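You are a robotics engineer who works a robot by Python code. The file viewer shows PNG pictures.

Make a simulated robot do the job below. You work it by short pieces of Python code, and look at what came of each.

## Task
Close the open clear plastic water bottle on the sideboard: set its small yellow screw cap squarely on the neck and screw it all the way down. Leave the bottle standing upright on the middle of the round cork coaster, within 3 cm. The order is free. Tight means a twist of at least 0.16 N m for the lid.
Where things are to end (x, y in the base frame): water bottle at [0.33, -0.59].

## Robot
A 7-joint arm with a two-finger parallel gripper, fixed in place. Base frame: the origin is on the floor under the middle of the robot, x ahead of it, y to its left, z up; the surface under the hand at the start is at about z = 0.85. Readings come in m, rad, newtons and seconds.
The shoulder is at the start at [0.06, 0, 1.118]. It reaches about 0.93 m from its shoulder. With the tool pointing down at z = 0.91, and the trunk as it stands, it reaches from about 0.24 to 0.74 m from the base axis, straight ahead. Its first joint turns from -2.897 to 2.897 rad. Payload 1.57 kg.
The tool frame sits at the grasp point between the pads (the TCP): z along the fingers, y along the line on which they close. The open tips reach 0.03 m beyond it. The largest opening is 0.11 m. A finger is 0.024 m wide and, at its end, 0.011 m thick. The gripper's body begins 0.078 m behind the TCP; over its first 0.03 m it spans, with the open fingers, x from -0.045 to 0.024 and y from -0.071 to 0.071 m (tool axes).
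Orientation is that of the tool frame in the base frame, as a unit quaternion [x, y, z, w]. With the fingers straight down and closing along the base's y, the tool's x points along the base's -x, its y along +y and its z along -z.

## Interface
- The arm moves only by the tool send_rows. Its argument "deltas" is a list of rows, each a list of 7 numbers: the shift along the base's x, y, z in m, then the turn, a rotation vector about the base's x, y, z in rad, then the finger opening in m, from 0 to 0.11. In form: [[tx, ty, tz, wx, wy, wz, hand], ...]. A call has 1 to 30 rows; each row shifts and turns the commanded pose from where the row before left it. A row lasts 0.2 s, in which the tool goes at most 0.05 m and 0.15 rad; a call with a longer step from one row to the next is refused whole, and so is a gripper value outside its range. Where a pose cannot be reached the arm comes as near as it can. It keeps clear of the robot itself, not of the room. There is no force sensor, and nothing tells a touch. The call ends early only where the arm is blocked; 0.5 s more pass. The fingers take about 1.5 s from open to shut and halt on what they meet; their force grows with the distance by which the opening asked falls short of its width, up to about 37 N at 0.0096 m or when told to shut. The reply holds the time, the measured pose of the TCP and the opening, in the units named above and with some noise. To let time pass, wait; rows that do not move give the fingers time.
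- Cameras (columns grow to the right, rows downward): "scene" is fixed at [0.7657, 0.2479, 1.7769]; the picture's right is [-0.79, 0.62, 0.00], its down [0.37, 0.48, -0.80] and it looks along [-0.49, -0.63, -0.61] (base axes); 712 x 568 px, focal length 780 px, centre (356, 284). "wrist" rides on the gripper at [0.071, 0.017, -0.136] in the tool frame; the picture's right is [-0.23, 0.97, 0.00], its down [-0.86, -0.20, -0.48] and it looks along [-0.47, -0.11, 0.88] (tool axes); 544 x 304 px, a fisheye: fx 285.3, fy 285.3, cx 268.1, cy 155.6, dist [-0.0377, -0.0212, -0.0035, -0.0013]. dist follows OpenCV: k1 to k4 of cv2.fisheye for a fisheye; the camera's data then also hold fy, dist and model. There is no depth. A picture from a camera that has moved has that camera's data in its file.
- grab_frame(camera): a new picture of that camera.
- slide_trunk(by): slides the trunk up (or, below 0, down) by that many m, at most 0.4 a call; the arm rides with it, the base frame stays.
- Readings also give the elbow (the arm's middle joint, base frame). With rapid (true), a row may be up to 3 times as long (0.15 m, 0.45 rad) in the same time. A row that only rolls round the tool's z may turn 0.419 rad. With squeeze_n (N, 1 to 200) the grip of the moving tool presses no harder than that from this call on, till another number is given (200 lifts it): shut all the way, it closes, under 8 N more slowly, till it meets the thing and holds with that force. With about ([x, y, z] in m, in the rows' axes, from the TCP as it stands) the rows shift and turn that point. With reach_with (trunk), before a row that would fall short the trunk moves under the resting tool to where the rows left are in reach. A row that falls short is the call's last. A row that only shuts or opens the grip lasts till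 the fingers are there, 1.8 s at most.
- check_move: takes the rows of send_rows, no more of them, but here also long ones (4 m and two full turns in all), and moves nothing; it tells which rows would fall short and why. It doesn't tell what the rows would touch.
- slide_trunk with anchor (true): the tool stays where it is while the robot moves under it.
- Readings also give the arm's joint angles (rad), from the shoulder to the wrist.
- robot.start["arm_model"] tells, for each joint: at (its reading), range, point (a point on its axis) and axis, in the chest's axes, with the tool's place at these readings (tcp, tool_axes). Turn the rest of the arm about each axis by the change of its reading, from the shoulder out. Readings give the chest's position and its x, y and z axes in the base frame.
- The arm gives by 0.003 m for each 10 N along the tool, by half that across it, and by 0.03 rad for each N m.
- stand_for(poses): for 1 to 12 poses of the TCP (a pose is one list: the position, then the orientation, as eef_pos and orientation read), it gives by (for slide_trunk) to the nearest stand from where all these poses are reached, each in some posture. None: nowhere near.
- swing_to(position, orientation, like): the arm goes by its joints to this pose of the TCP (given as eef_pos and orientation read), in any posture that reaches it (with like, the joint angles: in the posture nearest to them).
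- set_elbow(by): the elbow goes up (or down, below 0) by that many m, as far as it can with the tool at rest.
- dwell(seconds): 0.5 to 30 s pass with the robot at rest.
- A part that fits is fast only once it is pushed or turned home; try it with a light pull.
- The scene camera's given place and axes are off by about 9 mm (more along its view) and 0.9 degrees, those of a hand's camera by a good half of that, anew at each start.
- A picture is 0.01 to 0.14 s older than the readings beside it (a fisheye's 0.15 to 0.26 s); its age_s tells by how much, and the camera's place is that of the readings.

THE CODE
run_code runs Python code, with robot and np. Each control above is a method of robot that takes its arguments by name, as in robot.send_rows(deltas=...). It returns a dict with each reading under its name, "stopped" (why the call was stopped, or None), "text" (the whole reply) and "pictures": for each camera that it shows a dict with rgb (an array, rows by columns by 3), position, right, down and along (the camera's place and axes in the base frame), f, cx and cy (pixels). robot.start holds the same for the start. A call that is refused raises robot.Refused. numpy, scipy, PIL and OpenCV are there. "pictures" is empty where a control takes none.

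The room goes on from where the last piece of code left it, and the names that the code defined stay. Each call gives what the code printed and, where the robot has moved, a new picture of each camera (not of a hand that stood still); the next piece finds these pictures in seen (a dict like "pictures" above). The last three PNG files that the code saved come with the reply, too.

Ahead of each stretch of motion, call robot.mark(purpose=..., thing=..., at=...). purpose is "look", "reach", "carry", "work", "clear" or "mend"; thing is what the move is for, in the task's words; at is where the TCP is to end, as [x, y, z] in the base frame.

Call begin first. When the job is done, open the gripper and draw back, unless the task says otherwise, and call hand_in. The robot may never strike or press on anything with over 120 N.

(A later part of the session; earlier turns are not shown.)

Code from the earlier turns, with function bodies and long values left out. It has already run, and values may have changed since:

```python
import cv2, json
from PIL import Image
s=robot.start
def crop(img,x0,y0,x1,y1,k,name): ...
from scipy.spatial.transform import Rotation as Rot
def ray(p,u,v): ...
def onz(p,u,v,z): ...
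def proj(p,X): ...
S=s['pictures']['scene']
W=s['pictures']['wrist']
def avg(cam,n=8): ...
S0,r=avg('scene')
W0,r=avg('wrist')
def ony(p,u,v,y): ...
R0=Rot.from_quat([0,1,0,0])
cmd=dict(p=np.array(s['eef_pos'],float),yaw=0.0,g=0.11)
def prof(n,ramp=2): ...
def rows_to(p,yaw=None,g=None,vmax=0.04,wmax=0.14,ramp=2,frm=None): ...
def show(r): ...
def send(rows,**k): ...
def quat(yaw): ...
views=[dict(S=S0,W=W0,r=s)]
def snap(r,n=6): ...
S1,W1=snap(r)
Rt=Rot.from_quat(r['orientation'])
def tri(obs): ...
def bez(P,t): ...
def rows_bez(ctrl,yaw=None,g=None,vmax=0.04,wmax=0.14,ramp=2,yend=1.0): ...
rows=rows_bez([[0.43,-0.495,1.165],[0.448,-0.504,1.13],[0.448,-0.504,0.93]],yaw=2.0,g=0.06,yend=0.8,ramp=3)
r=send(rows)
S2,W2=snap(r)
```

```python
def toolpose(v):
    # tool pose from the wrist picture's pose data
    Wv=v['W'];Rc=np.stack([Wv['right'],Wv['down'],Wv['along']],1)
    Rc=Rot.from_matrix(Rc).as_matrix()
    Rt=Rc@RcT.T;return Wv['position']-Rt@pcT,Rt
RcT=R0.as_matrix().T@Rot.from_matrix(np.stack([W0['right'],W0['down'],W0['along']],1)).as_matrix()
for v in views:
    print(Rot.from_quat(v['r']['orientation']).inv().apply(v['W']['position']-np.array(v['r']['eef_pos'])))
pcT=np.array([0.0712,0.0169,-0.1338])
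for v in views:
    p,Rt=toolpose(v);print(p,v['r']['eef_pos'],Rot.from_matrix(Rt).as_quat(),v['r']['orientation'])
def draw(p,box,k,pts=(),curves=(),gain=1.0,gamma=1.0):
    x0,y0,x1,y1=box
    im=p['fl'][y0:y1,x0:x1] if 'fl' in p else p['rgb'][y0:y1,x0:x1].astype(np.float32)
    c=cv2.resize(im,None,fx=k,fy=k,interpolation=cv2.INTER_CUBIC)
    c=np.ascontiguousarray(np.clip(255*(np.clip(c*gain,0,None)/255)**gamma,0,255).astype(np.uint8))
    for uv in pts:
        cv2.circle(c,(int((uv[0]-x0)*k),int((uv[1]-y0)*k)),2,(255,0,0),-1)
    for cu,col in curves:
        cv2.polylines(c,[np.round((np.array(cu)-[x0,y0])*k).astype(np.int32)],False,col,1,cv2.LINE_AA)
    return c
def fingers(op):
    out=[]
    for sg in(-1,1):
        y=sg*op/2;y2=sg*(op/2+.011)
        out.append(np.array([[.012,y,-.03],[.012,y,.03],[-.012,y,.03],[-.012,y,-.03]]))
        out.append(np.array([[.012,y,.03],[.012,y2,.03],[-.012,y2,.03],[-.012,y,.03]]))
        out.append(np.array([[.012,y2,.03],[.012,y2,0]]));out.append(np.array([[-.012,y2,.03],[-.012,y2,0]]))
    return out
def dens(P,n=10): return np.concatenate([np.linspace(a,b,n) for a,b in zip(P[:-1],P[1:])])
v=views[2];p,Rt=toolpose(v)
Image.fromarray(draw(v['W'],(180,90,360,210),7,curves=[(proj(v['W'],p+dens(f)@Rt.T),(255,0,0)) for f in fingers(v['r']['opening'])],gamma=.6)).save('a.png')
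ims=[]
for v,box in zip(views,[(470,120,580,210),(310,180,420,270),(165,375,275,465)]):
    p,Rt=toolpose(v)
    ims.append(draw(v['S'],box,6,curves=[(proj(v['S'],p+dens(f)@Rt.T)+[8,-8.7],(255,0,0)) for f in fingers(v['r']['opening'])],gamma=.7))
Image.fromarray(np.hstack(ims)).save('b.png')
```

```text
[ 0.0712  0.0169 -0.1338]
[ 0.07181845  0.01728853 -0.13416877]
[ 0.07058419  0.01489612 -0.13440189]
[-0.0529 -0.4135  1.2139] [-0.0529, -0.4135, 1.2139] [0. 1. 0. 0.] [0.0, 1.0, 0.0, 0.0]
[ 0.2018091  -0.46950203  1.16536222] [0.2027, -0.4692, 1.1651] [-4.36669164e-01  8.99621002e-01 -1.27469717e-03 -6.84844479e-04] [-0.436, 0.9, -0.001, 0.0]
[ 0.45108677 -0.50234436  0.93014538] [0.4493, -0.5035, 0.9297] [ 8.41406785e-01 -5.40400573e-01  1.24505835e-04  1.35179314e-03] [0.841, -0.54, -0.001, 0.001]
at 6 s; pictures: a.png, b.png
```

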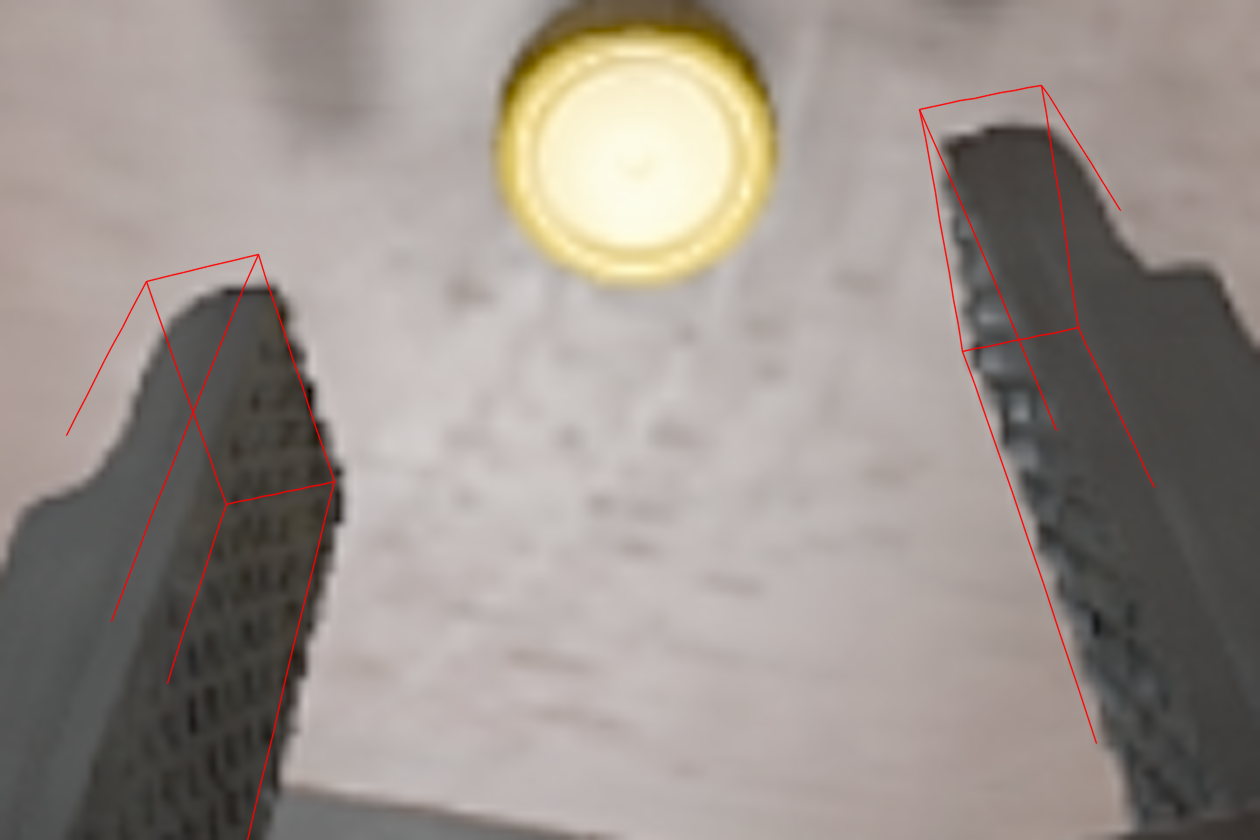

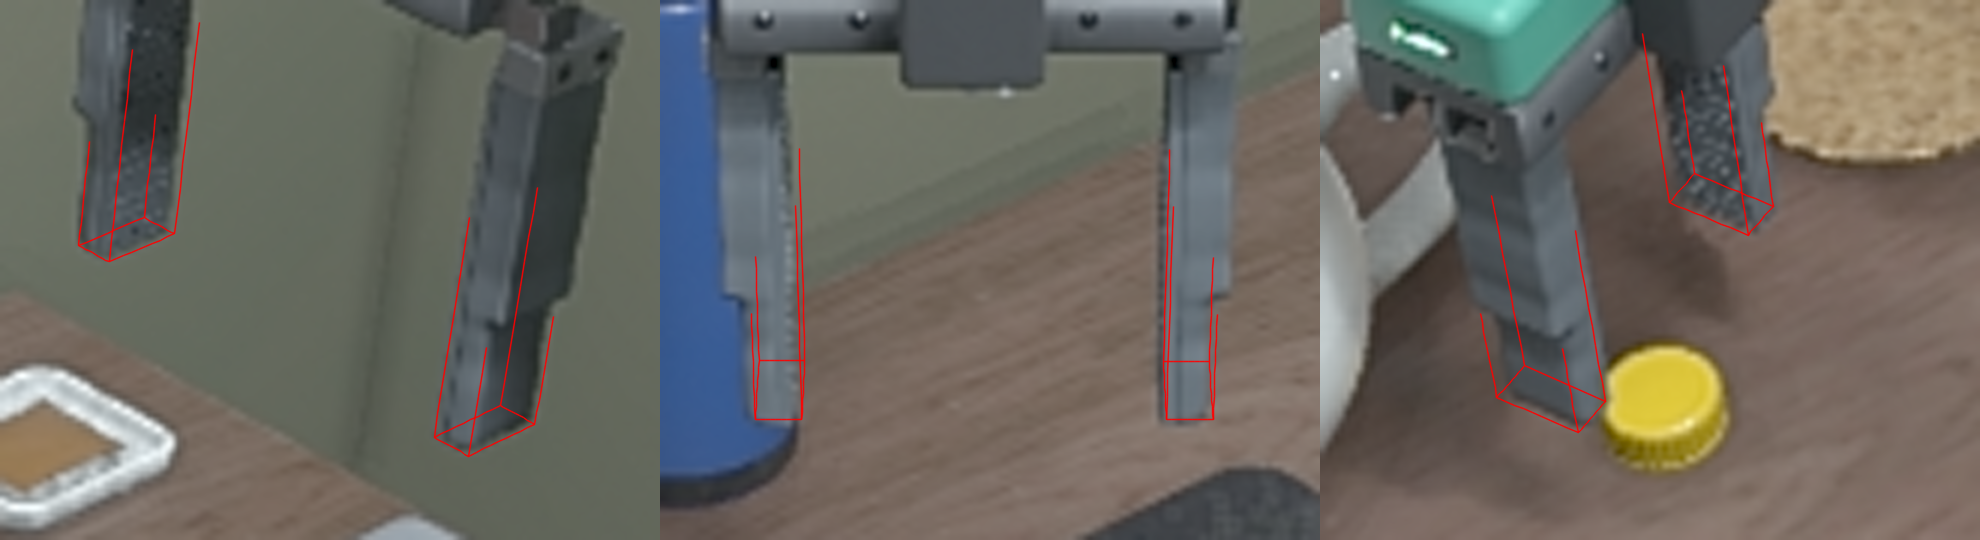

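```python
def tiles(items,k=10,h=14,cols=6,gamma=.8):
    out=[]
    for name,p,(u,v) in items:
        x0=int(np.clip(round(u)-h,0,p['rgb'].shape[1]-2*h));y0=int(np.clip(round(v)-h,0,p['rgb'].shape[0]-2*h))
        c=draw(p,(x0,y0,x0+2*h,y0+2*h),k,pts=[(u,v)],gamma=gamma)
        cv2.putText(c,name,(3,14),cv2.FONT_HERSHEY_SIMPLEX,.5,(0,255,255),1);out.append(c)
    while len(out)%cols:out.append(np.zeros_like(out[0]))
    return np.vstack([np.hstack(out[i:i+cols]) for i in range(0,len(out),cols)])
LM=dict(
 cap=dict(S=(222.0,440.4),W1=(169.4,158.6),W2=(271.0,112.4)),
 knob=dict(S=(112.5,385.5),W1=(89.2,219.0)),
 sugar=dict(S=(149.0,293.5),W1=(39.2,65.8)),
 spout=dict(S=(32,442),W1=(85.2,240)),
 dot=dict(W0=(349.7,75.0),W1=(343.6,86.2)),
 estop=dict(W0=(406,67.2),W1=(385,126.8)),
 jar=dict(S=(504,268.3),W0=(195.2,16.2)),
 disp=dict(S=(445.5,322),W0=(232,98.6)),
 logo=dict(S=(382.7,275.7),W0=(147.3,121.8)),
 tare=dict(S=(467.7,309),W0=(224.8,69.6)),
 dknob=dict(S=(467.5,423),W0=(286.5,79)),
 dknob2=dict(S=(347,503.5),W0=(305.7,177.2)),
)
PV=dict(S=S0,W0=W0,W1=W1,W2=W2)
Image.fromarray(tiles([(n+' '+c,PV[c],uv) for n,o in LM.items() for c,uv in o.items()],k=9,cols=7)).save('a.png')
```

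```text
at 6 s; pictures: a.png
```

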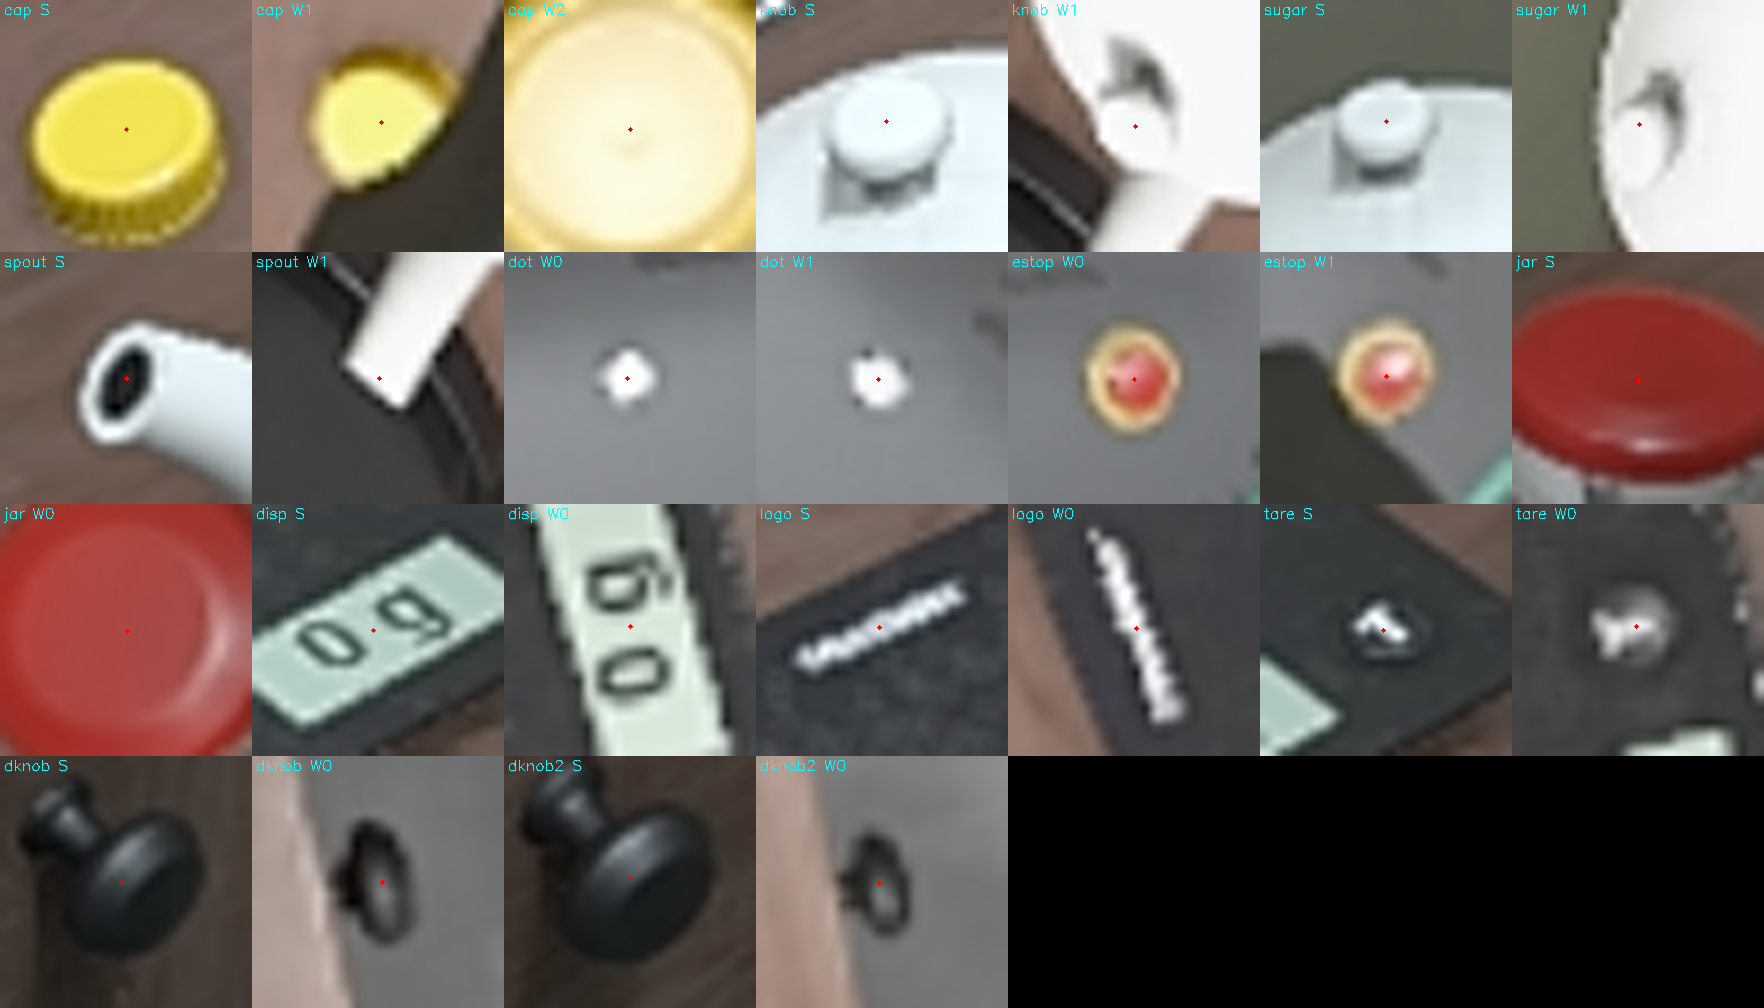

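```python
from scipy.optimize import least_squares
from scipy.ndimage import map_coordinates
LM['cap']['W2']=(270.9,112.7);LM['cap']['S']=(221.7,440.3);LM['knob']['W1']=(89.4,219.3);LM['knob']['S']=(112.8,385.3);LM['sugar']['W1']=(39.0,67.3)
LM['spout']['W1']=(84.8,240.5);LM['spout']['S']=(31.8,442.4);LM['jar']['W0']=(194,15.5);LM['dknob2']['S']=(347.5,504);LM['dknob']['S']=(468.5,423)
def radial_edges(p,chan,c,r0,r1,angs,sign=-1):
    out=[]
    for a in angs:
        t=np.arange(r0,r1,.1);uv=np.array(c)[None]+t[:,None]*[np.cos(a),np.sin(a)]
        val=map_coordinates(chan,[uv[:,1]-.5,uv[:,0]-.5],order=3,mode='nearest')
        g=np.convolve(np.gradient(val),np.hanning(13),'same')*sign
        out.append(uv[8+np.argmax(g[8:-8])])
    return np.array(out)
def lum(p):return p['fl'].mean(2)
def rch(p):return p['fl'][...,0]+p['fl'][...,1]-p['fl'][...,2]
an=np.linspace(0,2*np.pi,48,endpoint=False)
CE=dict(S=radial_edges(S0,rch(S0),(261,380),16,36,an),W1=radial_edges(W1,rch(W1),(168,82.4),22,34,an),W2=radial_edges(W2,rch(W2),(425,55),38,62,an[(an<4.1)|(an>5.2)]))
def camS(x):
    Rc=Rot.from_rotvec(x[:3]).as_matrix()@Rot.from_matrix(np.stack([S['right'],S['down'],S['along']],1)).as_matrix()
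    return dict(position=S['position']+x[3:6],right=Rc[:,0],down=Rc[:,1],along=Rc[:,2],f=S['f'],cx=S['cx'],cy=S['cy'])
def camW(x,p,Rt):
    Rc=Rt@Rot.from_rotvec(x[:3]).as_matrix()@RcT
    return dict(position=p+Rt@(pcT+x[3:6]),right=Rc[:,0],down=Rc[:,1],along=Rc[:,2],f=W['f'],fy=W['fy'],cx=W['cx'],cy=W['cy'],dist=W['dist'],model='fisheye')
def pose0(v):
    p,Rt=toolpose(v);return (p+np.array(v['r']['eef_pos']))/2,Rt
def rays(p,uv):
    uv=np.asarray(uv,float)
    if p.get('model')=='fisheye':
        K=np.array([[p['f'],0,p['cx']],[0,p['fy'],p['cy']],[0,0,1.]]);n=cv2.fisheye.undistortPoints(uv[:,None],K,np.array(p['dist'],float))[:,0]
    else:n=(uv-[p['cx'],p['cy']])/p['f']
    return n[:,:1]*p['right']+n[:,1:]*p['down']+p['along']
def circres(cam,uv,c,rad):
    d=rays(cam,uv);X=cam['position']+d*((c[2]-cam['position'][2])/d[:,2:3])
    return (np.hypot(*(X[:,:2]-c[:2]).T)-rad)*cam['f']/np.linalg.norm(c-cam['position'])
# fingertip observations
FS=[]
for i,off in enumerate([(.3,-.3),(-.5,.3),(.4,-1.0)]):
    p,Rt=toolpose(views[i]);op=views[i]['r']['opening']
    for sg in(-1,1):
        T=np.array([-.012,sg*(op/2+.004),.03]);FS.append((i,T,proj(S,p+Rt@T)[0]+[8,-8.7]+np.array(off)))
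FW=[(np.array([0,-.03,.03]),np.array([180+308/7,90+390/7])),(np.array([0,.03,.03]),np.array([180+957/7,90+257/7]))]
names=list(LM)
def c0(n):return tri([(PV[c],*(np.array(uv)-([8,-8.7] if c=='S' else [0,0]))) for c,uv in LM[n].items()])[0]
x0=np.r_[np.zeros(12+18),.33,-.582,.856,.047,np.concatenate([c0(n) for n in names])]
def unpack(x):
    P=[]
    for i in range(3):
        p,Rt=pose0(views[i]);d=x[12+6*i:18+6*i];P.append((p+d[3:],Rot.from_rotvec(d[:3]).as_matrix()@Rt))
    C=dict(S=camS(x[:6]),**{'W%d'%i:camW(x[6:12],*P[i]) for i in range(3)})
    return P,C
def res(x,verbose=False):
    P,C=unpack(x);o=[x[:3]/.012,x[3:6]/.008,x[6:9]/.007,x[9:12]/.004]
    for i in range(3):o+=[x[12+6*i:15+6*i]/.001,x[15+6*i:18+6*i]/.0006]
    for j,n in enumerate(names):
        for c,uv in LM[n].items():
            e=proj(C[c],x[34+3*j:37+3*j])[0]-uv;o.append(e/(.35 if n in('cap','disp','logo','dot','estop') else .8))
            if verbose:print(n,c,np.round(e,2),np.round(x[34+3*j:37+3*j],4))
    for c,uv in CE.items():
        e=circres(C[c],uv,x[30:33],x[33]);o.append(e/1.0)
        if verbose:print('coaster',c,e.mean(),e.std())
    for i,T,uv in FS:
        e=proj(C['S'],P[i][0]+P[i][1]@T)[0]-uv;o.append(e/.6)
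        if verbose:print('fs',i,np.round(e,2))
    for T,uv in FW:
        e=proj(C['W2'],P[2][0]+P[2][1]@T)[0]-uv;o.append(e/1.0)
        if verbose:print('fw',np.round(e,2))
    return np.concatenate(o)
sol=least_squares(res,x0,loss='soft_l1',x_scale=.001);x=sol.x;res(x,True)
sd=np.sqrt(np.diag(np.linalg.inv(sol.jac.T@sol.jac)))
np.set_printoptions(precision=4,suppress=True,linewidth=150)
print('S',x[:6],sd[:6]);print('W',x[6:12],sd[6:12]);print('poses',x[12:30].reshape(3,6));print('coaster',x[30:34],sd[30:34]);print('cap',x[34:37],sd[34:37])
P,C=unpack(x);print(P[2][0]);xs=x[:6].copy();xw=x[6:12].copy()
def circ(c,r,n=60):
    a=np.linspace(0,2*np.pi,n);return np.array(c)+np.stack([r*np.cos(a),r*np.sin(a),0*a],1)
cap=x[34:37].copy()
def capcurves(cam,c,r=.0155,h=.013):return [(proj(cam,circ(c,r)),(255,0,0)),(proj(cam,circ(np.array(c)-[0,0,h],r)),(0,0,255))]
Image.fromarray(np.hstack([draw(W2,(241,82,301,142),12,curves=capcurves(C['W2'],cap),gamma=.6),draw(S0,(207,427,237,457),24,curves=capcurves(C['S'],cap),gamma=.7)])).save('a.png')
```

```text
cap S [-0.11  0.07] [ 0.449  -0.5051  0.8605]
cap W1 [0.16 1.04] [ 0.449  -0.5051  0.8605]
cap W2 [ 0.16 -0.1 ] [ 0.449  -0.5051  0.8605]
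knob S [0.13 0.13] [ 0.5648 -0.5768  0.9939]
knob W1 [-0.27  0.07] [ 0.5648 -0.5768  0.9939]
sugar S [0.03 0.04] [ 0.4089 -0.8072  0.9364]
sugar W1 [-0.07 -0.  ] [ 0.4089 -0.8072  0.9364]
spout S [0.03 0.03] [ 0.6881 -0.5773  0.9616]
spout W1 [-0.07  0.02] [ 0.6881 -0.5773  0.9616]
dot W0 [-0.06 -0.02] [ 0.1649 -0.1306  0.2589]
dot W1 [0.02 0.06] [ 0.1649 -0.1306  0.2589]
estop W0 [0.05 0.02] [0.1662 0.1257 0.264 ]
estop W1 [-0.02 -0.05] [0.1662 0.1257 0.264 ]
jar S [-0.15 -0.05] [-0.1575 -0.5065  0.9054]
jar W0 [ 0.09 -0.1 ] [-0.1575 -0.5065  0.9054]
disp S [-0.11 -0.06] [ 0.001  -0.491   0.8688]
disp W0 [ 0.09 -0.09] [ 0.001  -0.491   0.8688]
logo S [0.07 0.06] [ 0.0021 -0.6658  0.8676]
logo W0 [-0.07  0.06] [ 0.0021 -0.6658  0.8676]
tare S [0.33 0.14] [-0.0527 -0.4894  0.8718]
tare W0 [-0.23  0.24] [-0.0527 -0.4894  0.8718]
dknob S [-0.05 -0.02] [ 0.0258 -0.3887  0.7109]
dknob W0 [ 0.05 -0.05] [ 0.0258 -0.3887  0.7109]
dknob2 S [-0.32 -0.16] [ 0.2998 -0.3895  0.7025]
dknob2 W0 [ 0.45 -0.44] [ 0.2998 -0.3895  0.7025]
coaster S 0.20389633001471807 0.35575574836965707
coaster W1 -0.06694013873445998 0.2501422116109945
coaster W2 -0.09872617315652821 0.4085921392190938
fs 0 [-0.   -0.15]
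fs 0 [ 0.24 -0.02]
fs 1 [ 0.02 -0.01]
fs 1 [ 0.12 -0.08]
fs 2 [0.29 0.01]
fs 2 [0.1  0.26]
fw [-0.07  0.19]
fw [-0.74 -0.13]
S [ 0.0048 -0.0136  0.0094 -0.0029  0.0005  0.0006] [0.0029 0.0032 0.0033 0.0045 0.0034 0.0033]
W [-0.0024  0.0044 -0.0027  0.0014 -0.0011  0.0003] [0.0023 0.0031 0.0032 0.0008 0.0007 0.001 ]
poses [[ 0.0001  0.0001  0.0001  0.0001  0.     -0.0001]
 [ 0.0001 -0.      0.     -0.0001  0.0001  0.0001]
 [ 0.     -0.     -0.0001  0.0001 -0.0001 -0.    ]]
coaster [ 0.3297 -0.584   0.8543  0.0495] [0.0008 0.0009 0.0011 0.0002]
cap [ 0.449  -0.5051  0.8605] [0.0007 0.0007 0.0011]
[ 0.4503 -0.503   0.9299]
at 6 s; pictures: a.png
```

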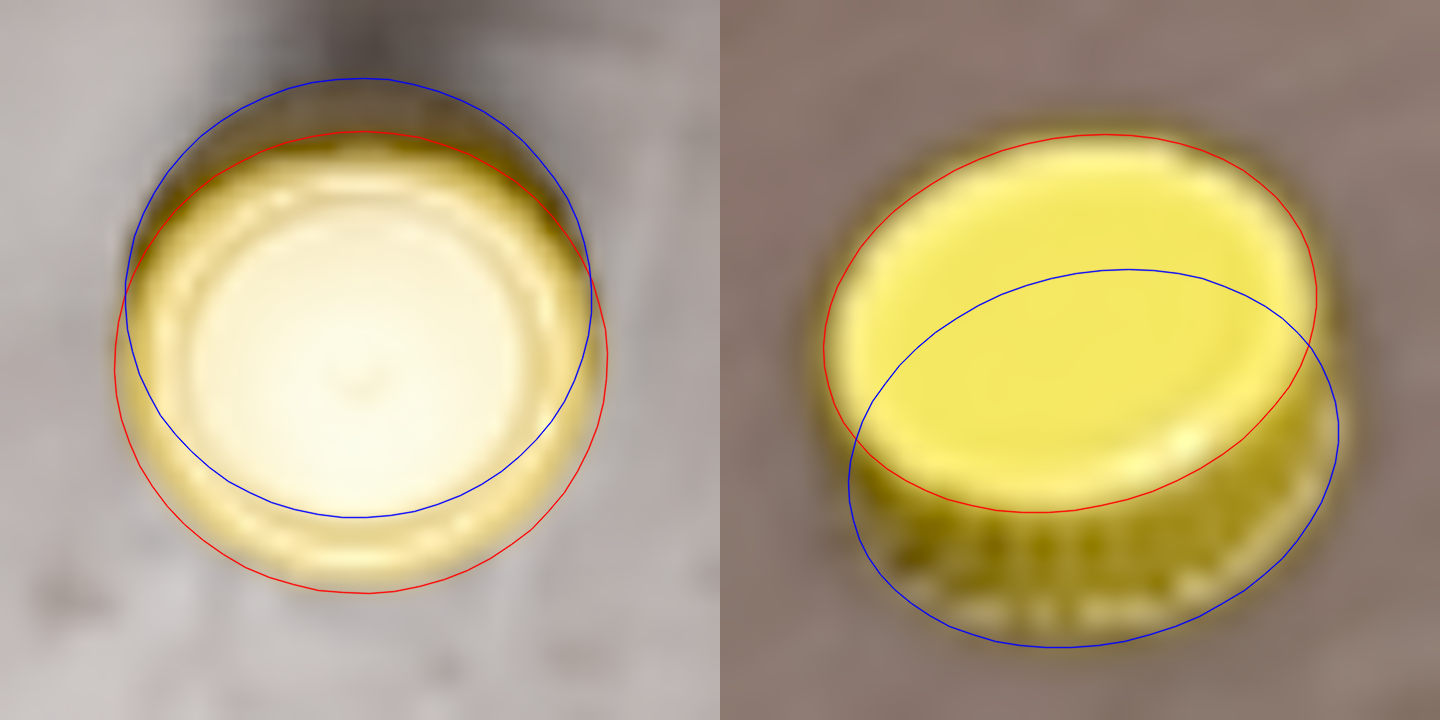

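```python
robot.mark(purpose='reach',thing='yellow screw cap',at=[0.449,-0.505,0.881])
tgt=cmd['p']+np.array([-0.0010,-0.0019,-0.0488])
rows=rows_to(tgt,g=0.046,vmax=0.018,ramp=2)
rows+=[[0,0,0,0,0,0,0.0]]
r=send(rows)
S3,W3=snap(r)
p,Rt=pose0(views[-1]);print(p,toolpose(views[-1])[0])
Image.fromarray(np.hstack([draw(W3,(215,80,335,200),6,gamma=.7),draw(S3,(190,400,250,460),12,gamma=.7)])).save('a.png')
```

```text
t 8.2 pos [0.4476, -0.5054, 0.881] err mm [ 0.6  0.5 -0.2] rot err [-0.0006  0.0028 -0.0017] open 0.0303 q [1.03, 1.578, -0.026, 0.021, -1.218, 1.573, -1.812] stopped None
[ 0.4482 -0.5054  0.8811] [ 0.4488 -0.5053  0.8811]
at 8 s; pictures: scene, wrist, a.png
```

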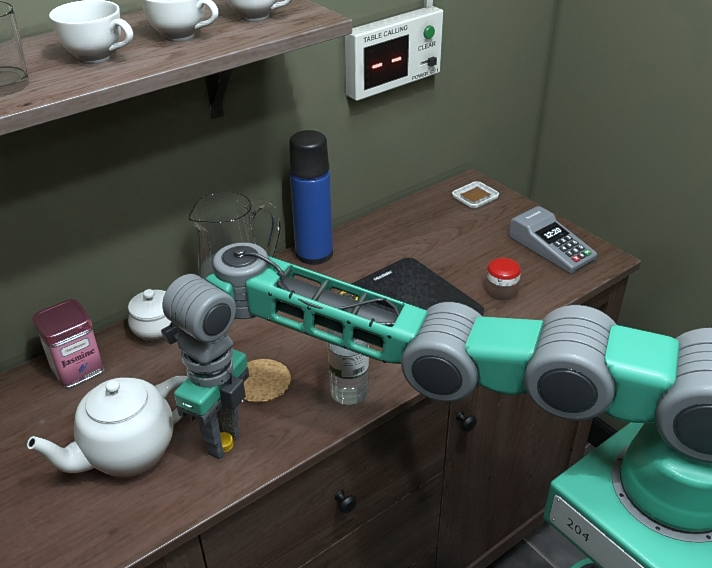

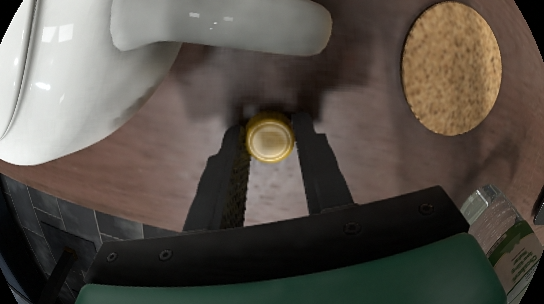

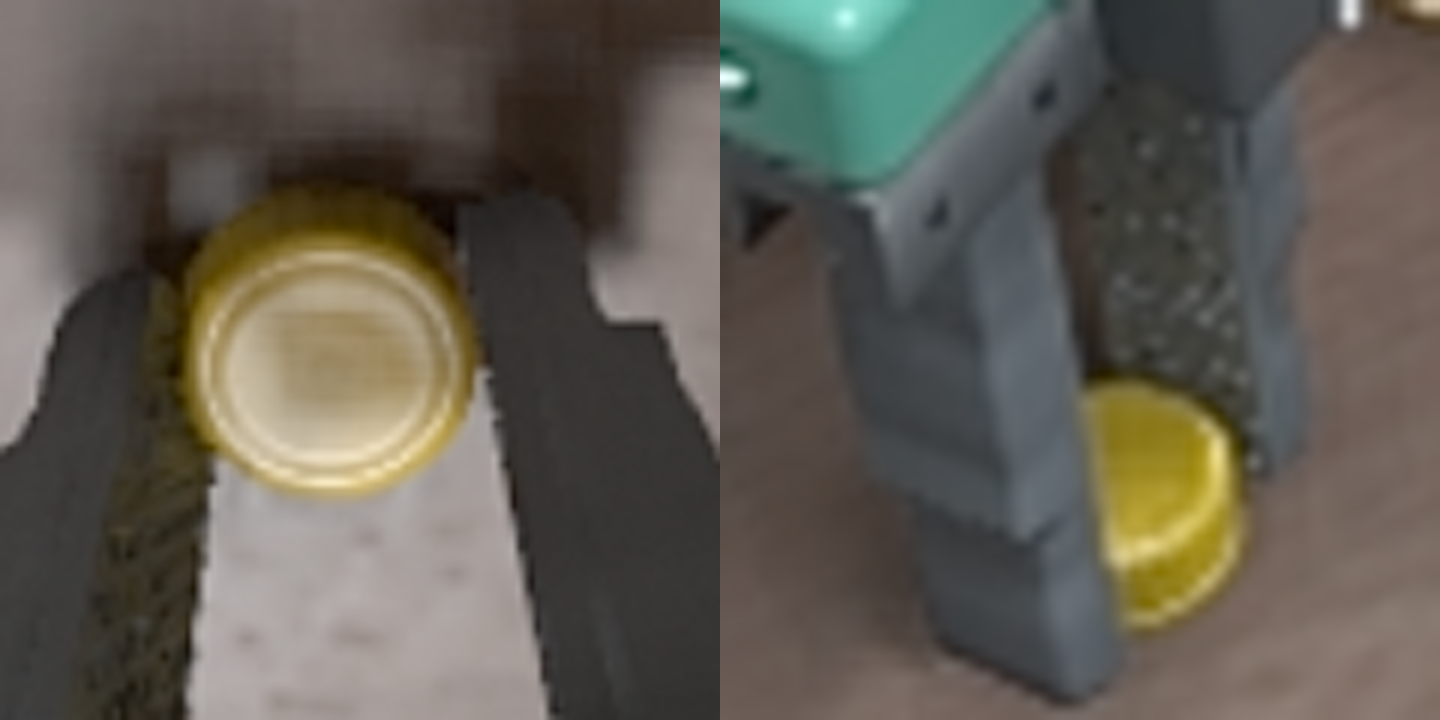

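```python
CS=camS(xs)
p3,R3=pose0(views[3]);C3=camW(xw,p3,R3)
cc=(215+331/6,80+366/6)
print('cap at table z',onz(C3,*cc,0.8605),'in tool',R3.T@(onz(C3,*cc,0.8605)-p3))
ring=tri([(CS,347.2,298.0),(C['W1'],205+428/10,45+706/10)]);print(ring);ring=ring[0]
def neck(cam,c,hs=((0.0015,.0168,(255,0,0)),(-0.0015,.0168,(0,0,255)),(0.014,.0135,(0,255,0)))):
    return [(proj(cam,circ(np.array(c)+[0,0,h],r)),col) for h,r,col in hs]
Sm=dict(S0);Sm['fl']=(S0['fl']+S1['fl'])/2
a=np.hstack([draw(W1,(223,91,273,141),14,curves=neck(C['W1'],ring),gamma=.8),draw(Sm,(330,279,365,314),20,curves=neck(CS,ring),gamma=.7)])
b=np.hstack([draw(W1,(223,91,273,141),14,gamma=.8),draw(Sm,(330,279,365,314),20,gamma=.6)])
Image.fromarray(np.vstack([a,b])).save('a.png')
Image.fromarray(np.hstack([draw(Sm,(315,275,385,415),7,curves=[(proj(CS,circ([ring[0],ring[1],z],r)),(255,0,0)) for z,r in((.848,.028),(.855,.0325),(.96,.0325))],gamma=.8),draw(W3,(235,102,305,172),14,curves=capcurves(C3,onz(C3,*cc,0.8605)),gamma=.6)])).save('b.png')
```

```text
cap at table z [ 0.4479 -0.5066  0.8605] in tool [0.001  0.0007 0.0206]
(array([ 0.2289, -0.4738,  1.0488]), [array([0.3, 0.1]), array([-0.5,  0.1])])
at 8 s; pictures: a.png, b.png
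```

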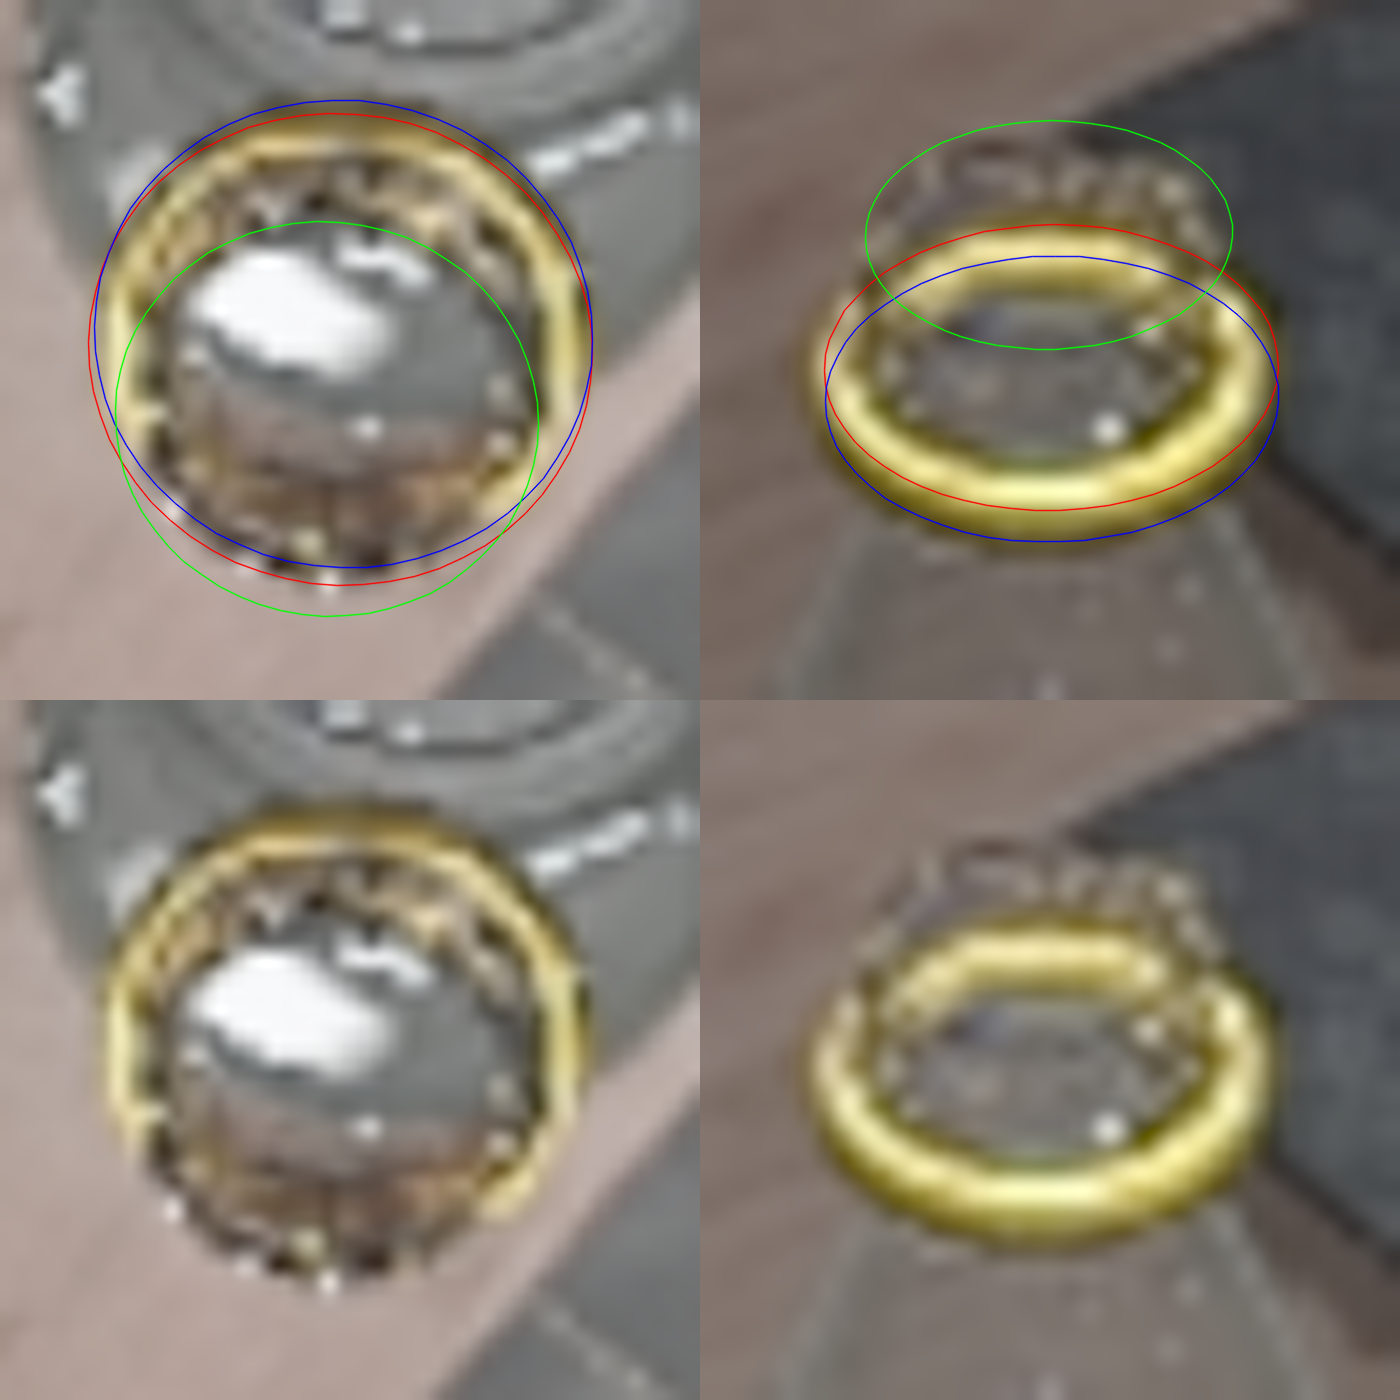

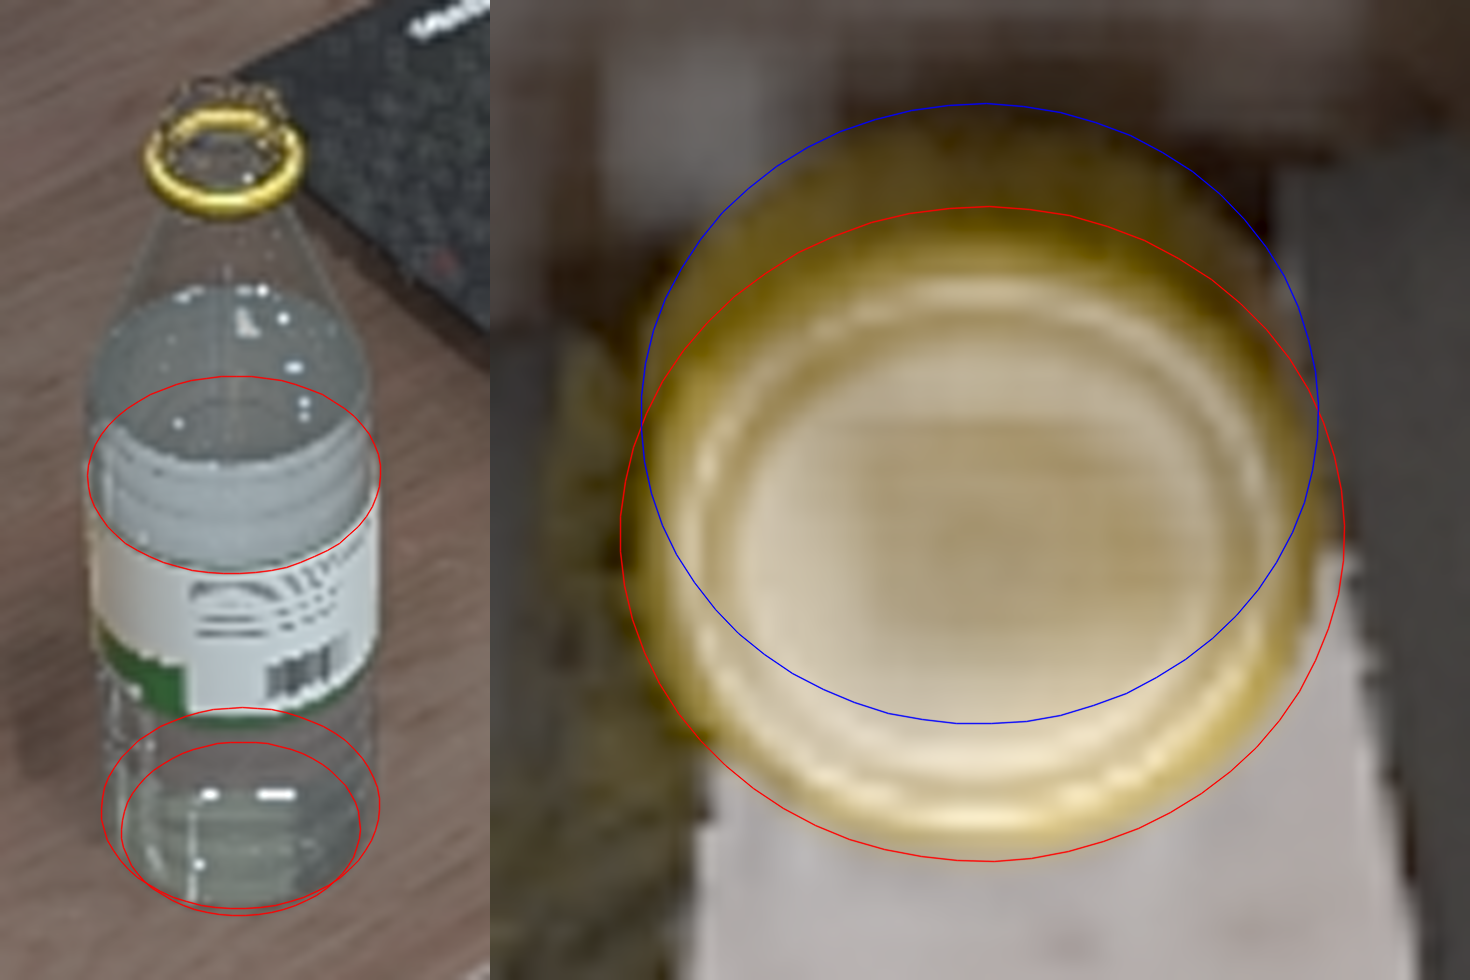

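```python
capT=np.array([0.0009,0.0005,0.0206])
hov=np.array([0.2289,-0.4738,1.110])-np.r_[(R3@capT)[:2],0]
robot.mark(purpose='carry',thing='yellow screw cap',at=[0.229,-0.474,1.086])
c0_=cmd['p'].copy()
rows=rows_bez([c0_+[0,0,0.22],[0.40,-0.497,1.16],[hov[0]+.02,hov[1],1.165],hov],ramp=3,vmax=0.04)
print(np.round(cmd['p']+np.cumsum(np.array(rows)[:,:3],0),3))
print(robot.check_move(deltas=rows)['text'])
r=send(rows);print(r['text'])
S4,W4=snap(r)
p4,R4=pose0(views[-1]);C4=camW(xw,p4,R4);print(p4,toolpose(views[-1])[0])
cap4=p4+R4@capT
a=np.hstack([draw(W4,(225,80,315,170),8,curves=neck(C4,ring)+capcurves(C4,cap4),gamma=.8),draw(S4,(317,250,377,310),12,curves=neck(CS,ring)+capcurves(CS,cap4),gamma=.7)])
b=np.hstack([draw(W4,(225,80,315,170),8,gamma=.8),draw(S4,(317,250,377,310),12,gamma=.7)])
Image.fromarray(np.vstack([a,b])).save('a.png')
```

```text
[[ 0.447 -0.506  0.891]
 [ 0.447 -0.506  0.91 ]
 [ 0.446 -0.506  0.939]
 [ 0.442 -0.505  0.977]
 [ 0.436 -0.504  1.015]
 [ 0.425 -0.502  1.052]
 [ 0.408 -0.499  1.086]
 [ 0.382 -0.495  1.115]
 [ 0.35  -0.49   1.134]
 [ 0.313 -0.484  1.143]
 [ 0.275 -0.478  1.141]
 [ 0.248 -0.475  1.131]
 [ 0.234 -0.473  1.118]
 [ 0.229 -0.473  1.11 ]]
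every row is in reach
t 11.6 pos [0.2295, -0.4722, 1.1109] err mm [0.5 0.6 0.9] rot err [-0.0006  0.0028 -0.    ] open 0.0303 q [1.379, 0.265, 0.798, 0.508, -1.48, 1.573, -1.899] stopped None
time_s: 11.6
eef_pos: [0.2295, -0.4722, 1.1109]
orientation: [0.841, -0.54, -0.001, 0.001]
opening: 0.0303
joint angles: [1.379, 0.265, 0.798, 0.508, -1.48, 1.573, -1.899]
elbow: [0.0959, -0.1921, 1.3175]
joints allow a turn about the tool's z of: [6.283, -1.047]
trunk travel left (down, up): [-0.529, 0.061]
chest position: [-0.0012, -0.0002, 1.1224]
chest axes: [[1.0, 0.0, 0.0001], [0.0, 1.0, 0.0], [-0.0001, 0.0, 1.0]]
[ 0.2299 -0.472   1.1113] [ 0.2302 -0.4718  1.1118]
at 12 s; pictures: scene, wrist, a.png
```

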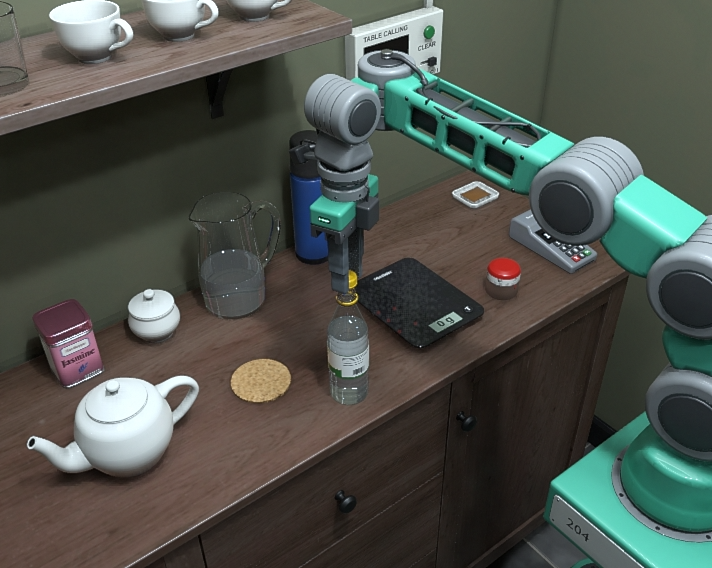

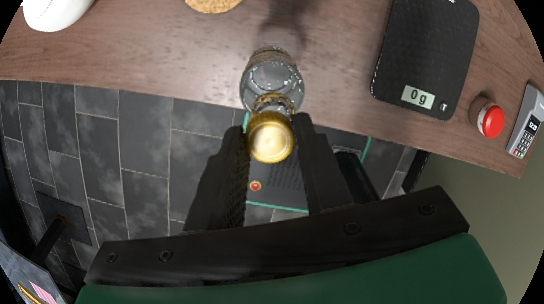

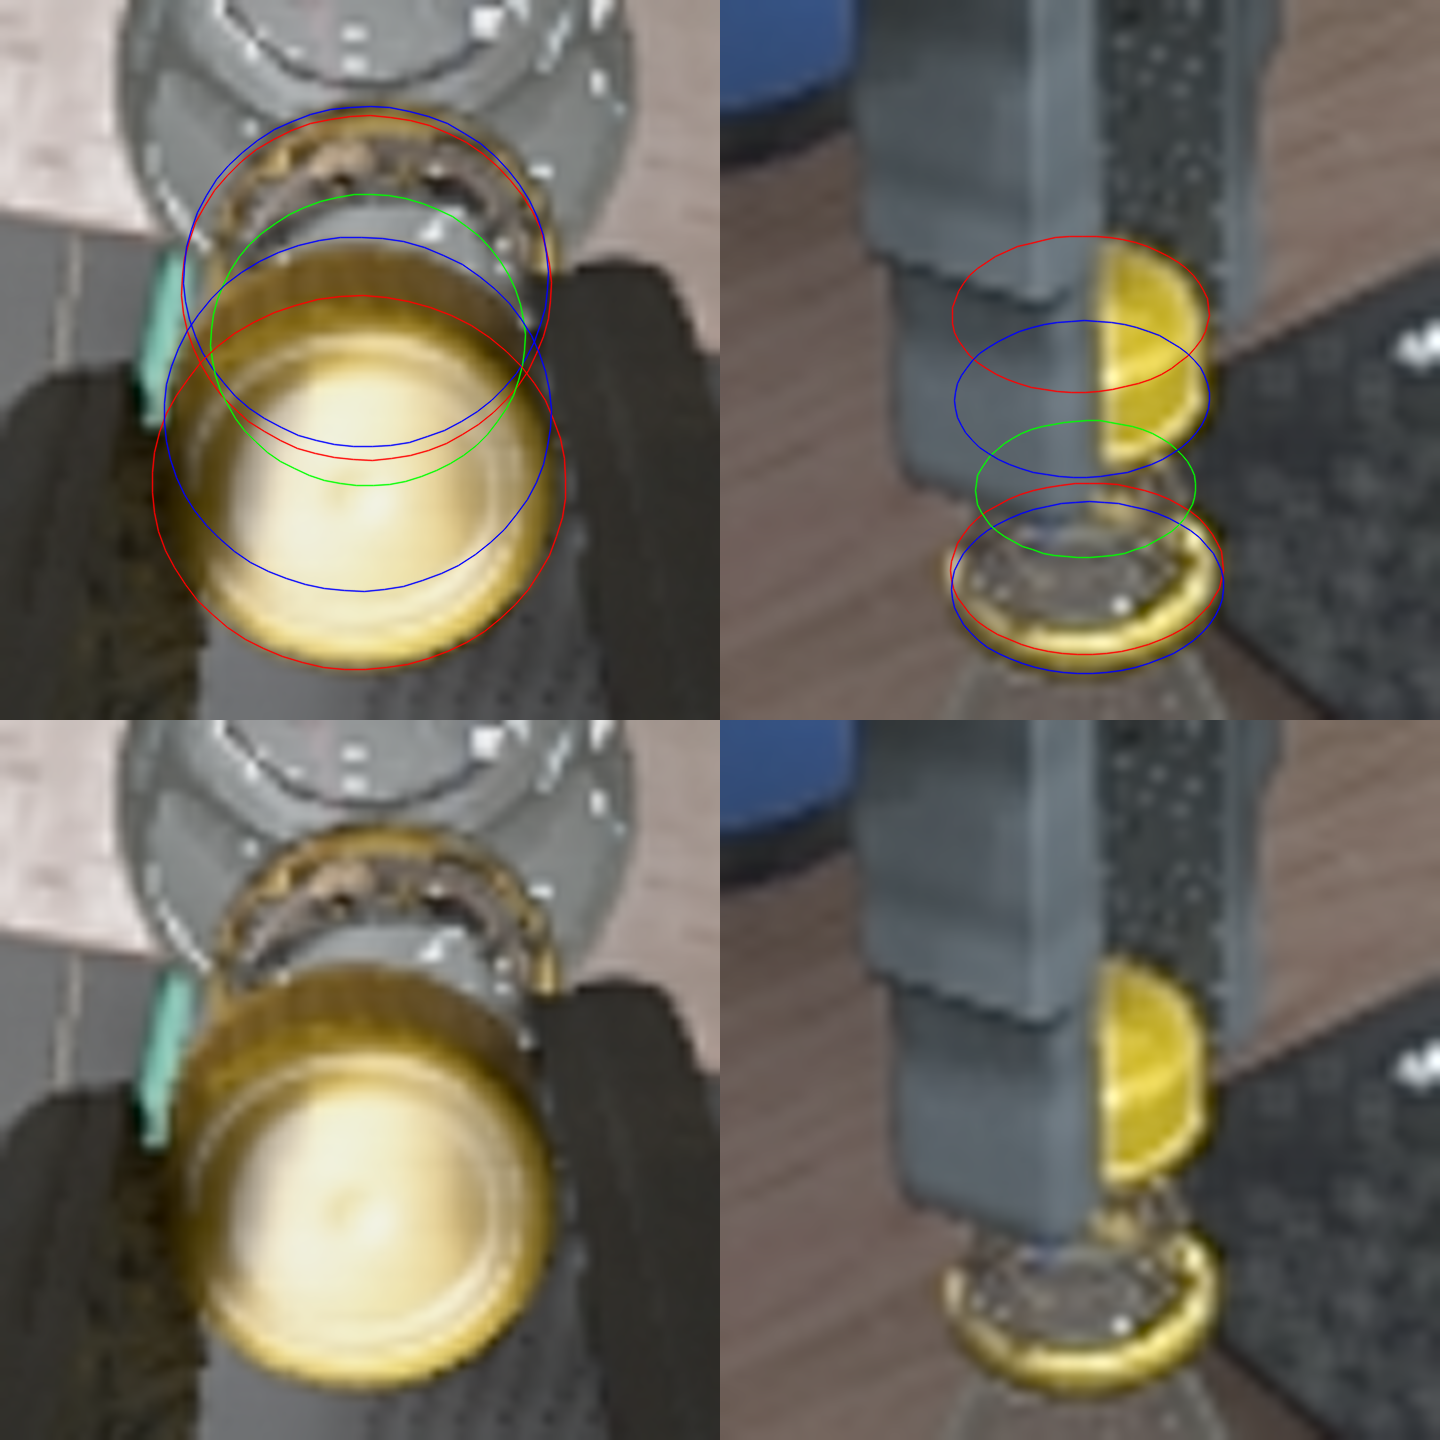

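```python
W4b,_=avg('wrist',10);S4b,_=avg('scene',10)
print(W4b['position'],W4['position'],W4b['age_s'],W4['age_s'],np.abs(W4b['fl']-W4['fl'])[90:170,230:310].mean())
def yel(p):
    f=p['fl'];return (f[...,0]+f[...,1])/2-f[...,2]
def torus_sil(cam,c,R,t,n=180):
    # outer silhouette of a torus as a polygon in the picture
    pts=np.concatenate([proj(cam,circ(np.array(c)+[0,0,t*np.sin(b)],R+t*np.cos(b),n)) for b in np.linspace(-1.5,1.5,9)])
    return cv2.convexHull(pts.astype(np.float32))[:,0]
def sdist(poly,uv):return np.array([-cv2.pointPolygonTest(poly,(float(a),float(b)),True) for a,b in uv])
d2r=np.pi/180
RE=dict(W4=radial_edges(W4b,yel(W4b),(272.9,114.8),18,26,np.arange(185,356,5)*d2r),
        W1=radial_edges(W1,yel(W1),(247.8,115.2),13,21,np.arange(170,400,6)*d2r),
        S=radial_edges(Sm,yel(Sm),(347.2,298),5.5,14.5,np.arange(-15,200,6)*d2r))
capE=radial_edges(W4b,lum(W4b),(269.7,141),19,28,np.arange(30,136,5)*d2r)
Image.fromarray(np.hstack([draw(W4b,(238,88,308,168),9,pts=np.r_[RE['W4'],capE],gamma=.8),draw(W1,(227,95,267,135),18,pts=RE['W1'],gamma=.8),draw(Sm,(332,283,362,313),24,pts=RE['S'],gamma=.8)])).save('a.png')
def rr(y):
    c=y[:3];d=y[6:12]
    cam4=camW(xw,p4+d[3:],Rot.from_rotvec(d[:3]).as_matrix()@R4);d1=y[12:15]
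    cam1=camW(xw,P[1][0]+d1,P[1][1])
    o=[d[:3]/.001,d[3:]/.0007,d1/.001]
    for cam,k,Rr in((cam4,'W4',y[3]),(cam1,'W1',y[4]),(CS,'S',y[5])):
        o.append(sdist(torus_sil(cam,c,Rr,.0018),RE[k])/1.2)
    o.append((y[3:6]-.0146)/.0004)
    return np.concatenate(o)
y0=np.r_[ring,.0146,.0146,.0146,np.zeros(9)]
def jac(f,y,h=2e-5):
    return np.stack([(f(y+h*e)-f(y-h*e))/(2*h) for e in np.eye(len(y))],1)
so=least_squares(rr,y0,jac=lambda y:jac(rr,y),loss='soft_l1',x_scale=.001);y=so.x;print(y)
d=y[6:12];p4f=p4+d[3:];R4f=Rot.from_rotvec(d[:3]).as_matrix()@R4;cam4=camW(xw,p4f,R4f)
capc=onz(cam4,225+357/8,80+488/8,p4f[2]-.0206)
print('cap',capc,'in tool',R4f.T@(capc-p4f),'ring',y[:3],'ring-cap',y[:3]-capc)
print('direct',onz(cam4,272.9,114.8,y[2])-capc)
Image.fromarray(draw(W4b,(238,88,308,168),11,curves=[(torus_sil(cam4,y[:3],y[3],.0018),(255,0,0)),(proj(cam4,circ(capc,.0117)),(0,0,255)),(proj(cam4,circ(capc-[0,0,.002],.0152)),(0,255,0)),(proj(cam4,circ(capc-[0,0,.012],.0152)),(0,255,0))],gamma=.8)).save('b.png')
```

```text
[ 0.2447 -0.5436  1.2455] [ 0.2447 -0.5436  1.2455] 0.214 0.214 6.9251122
[ 0.2287 -0.4749  1.0485  0.0145  0.0145  0.0148  0.     -0.0001  0.      0.0012  0.     -0.     -0.     -0.0012 -0.0001]
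cap [ 0.2312 -0.4731  1.0907] in tool [0.001  0.0004 0.0206] ring [ 0.2287 -0.4749  1.0485] ring-cap [-0.0025 -0.0018 -0.0422]
direct [-0.0024 -0.0017 -0.0422]
at 12 s; pictures: b.png
```

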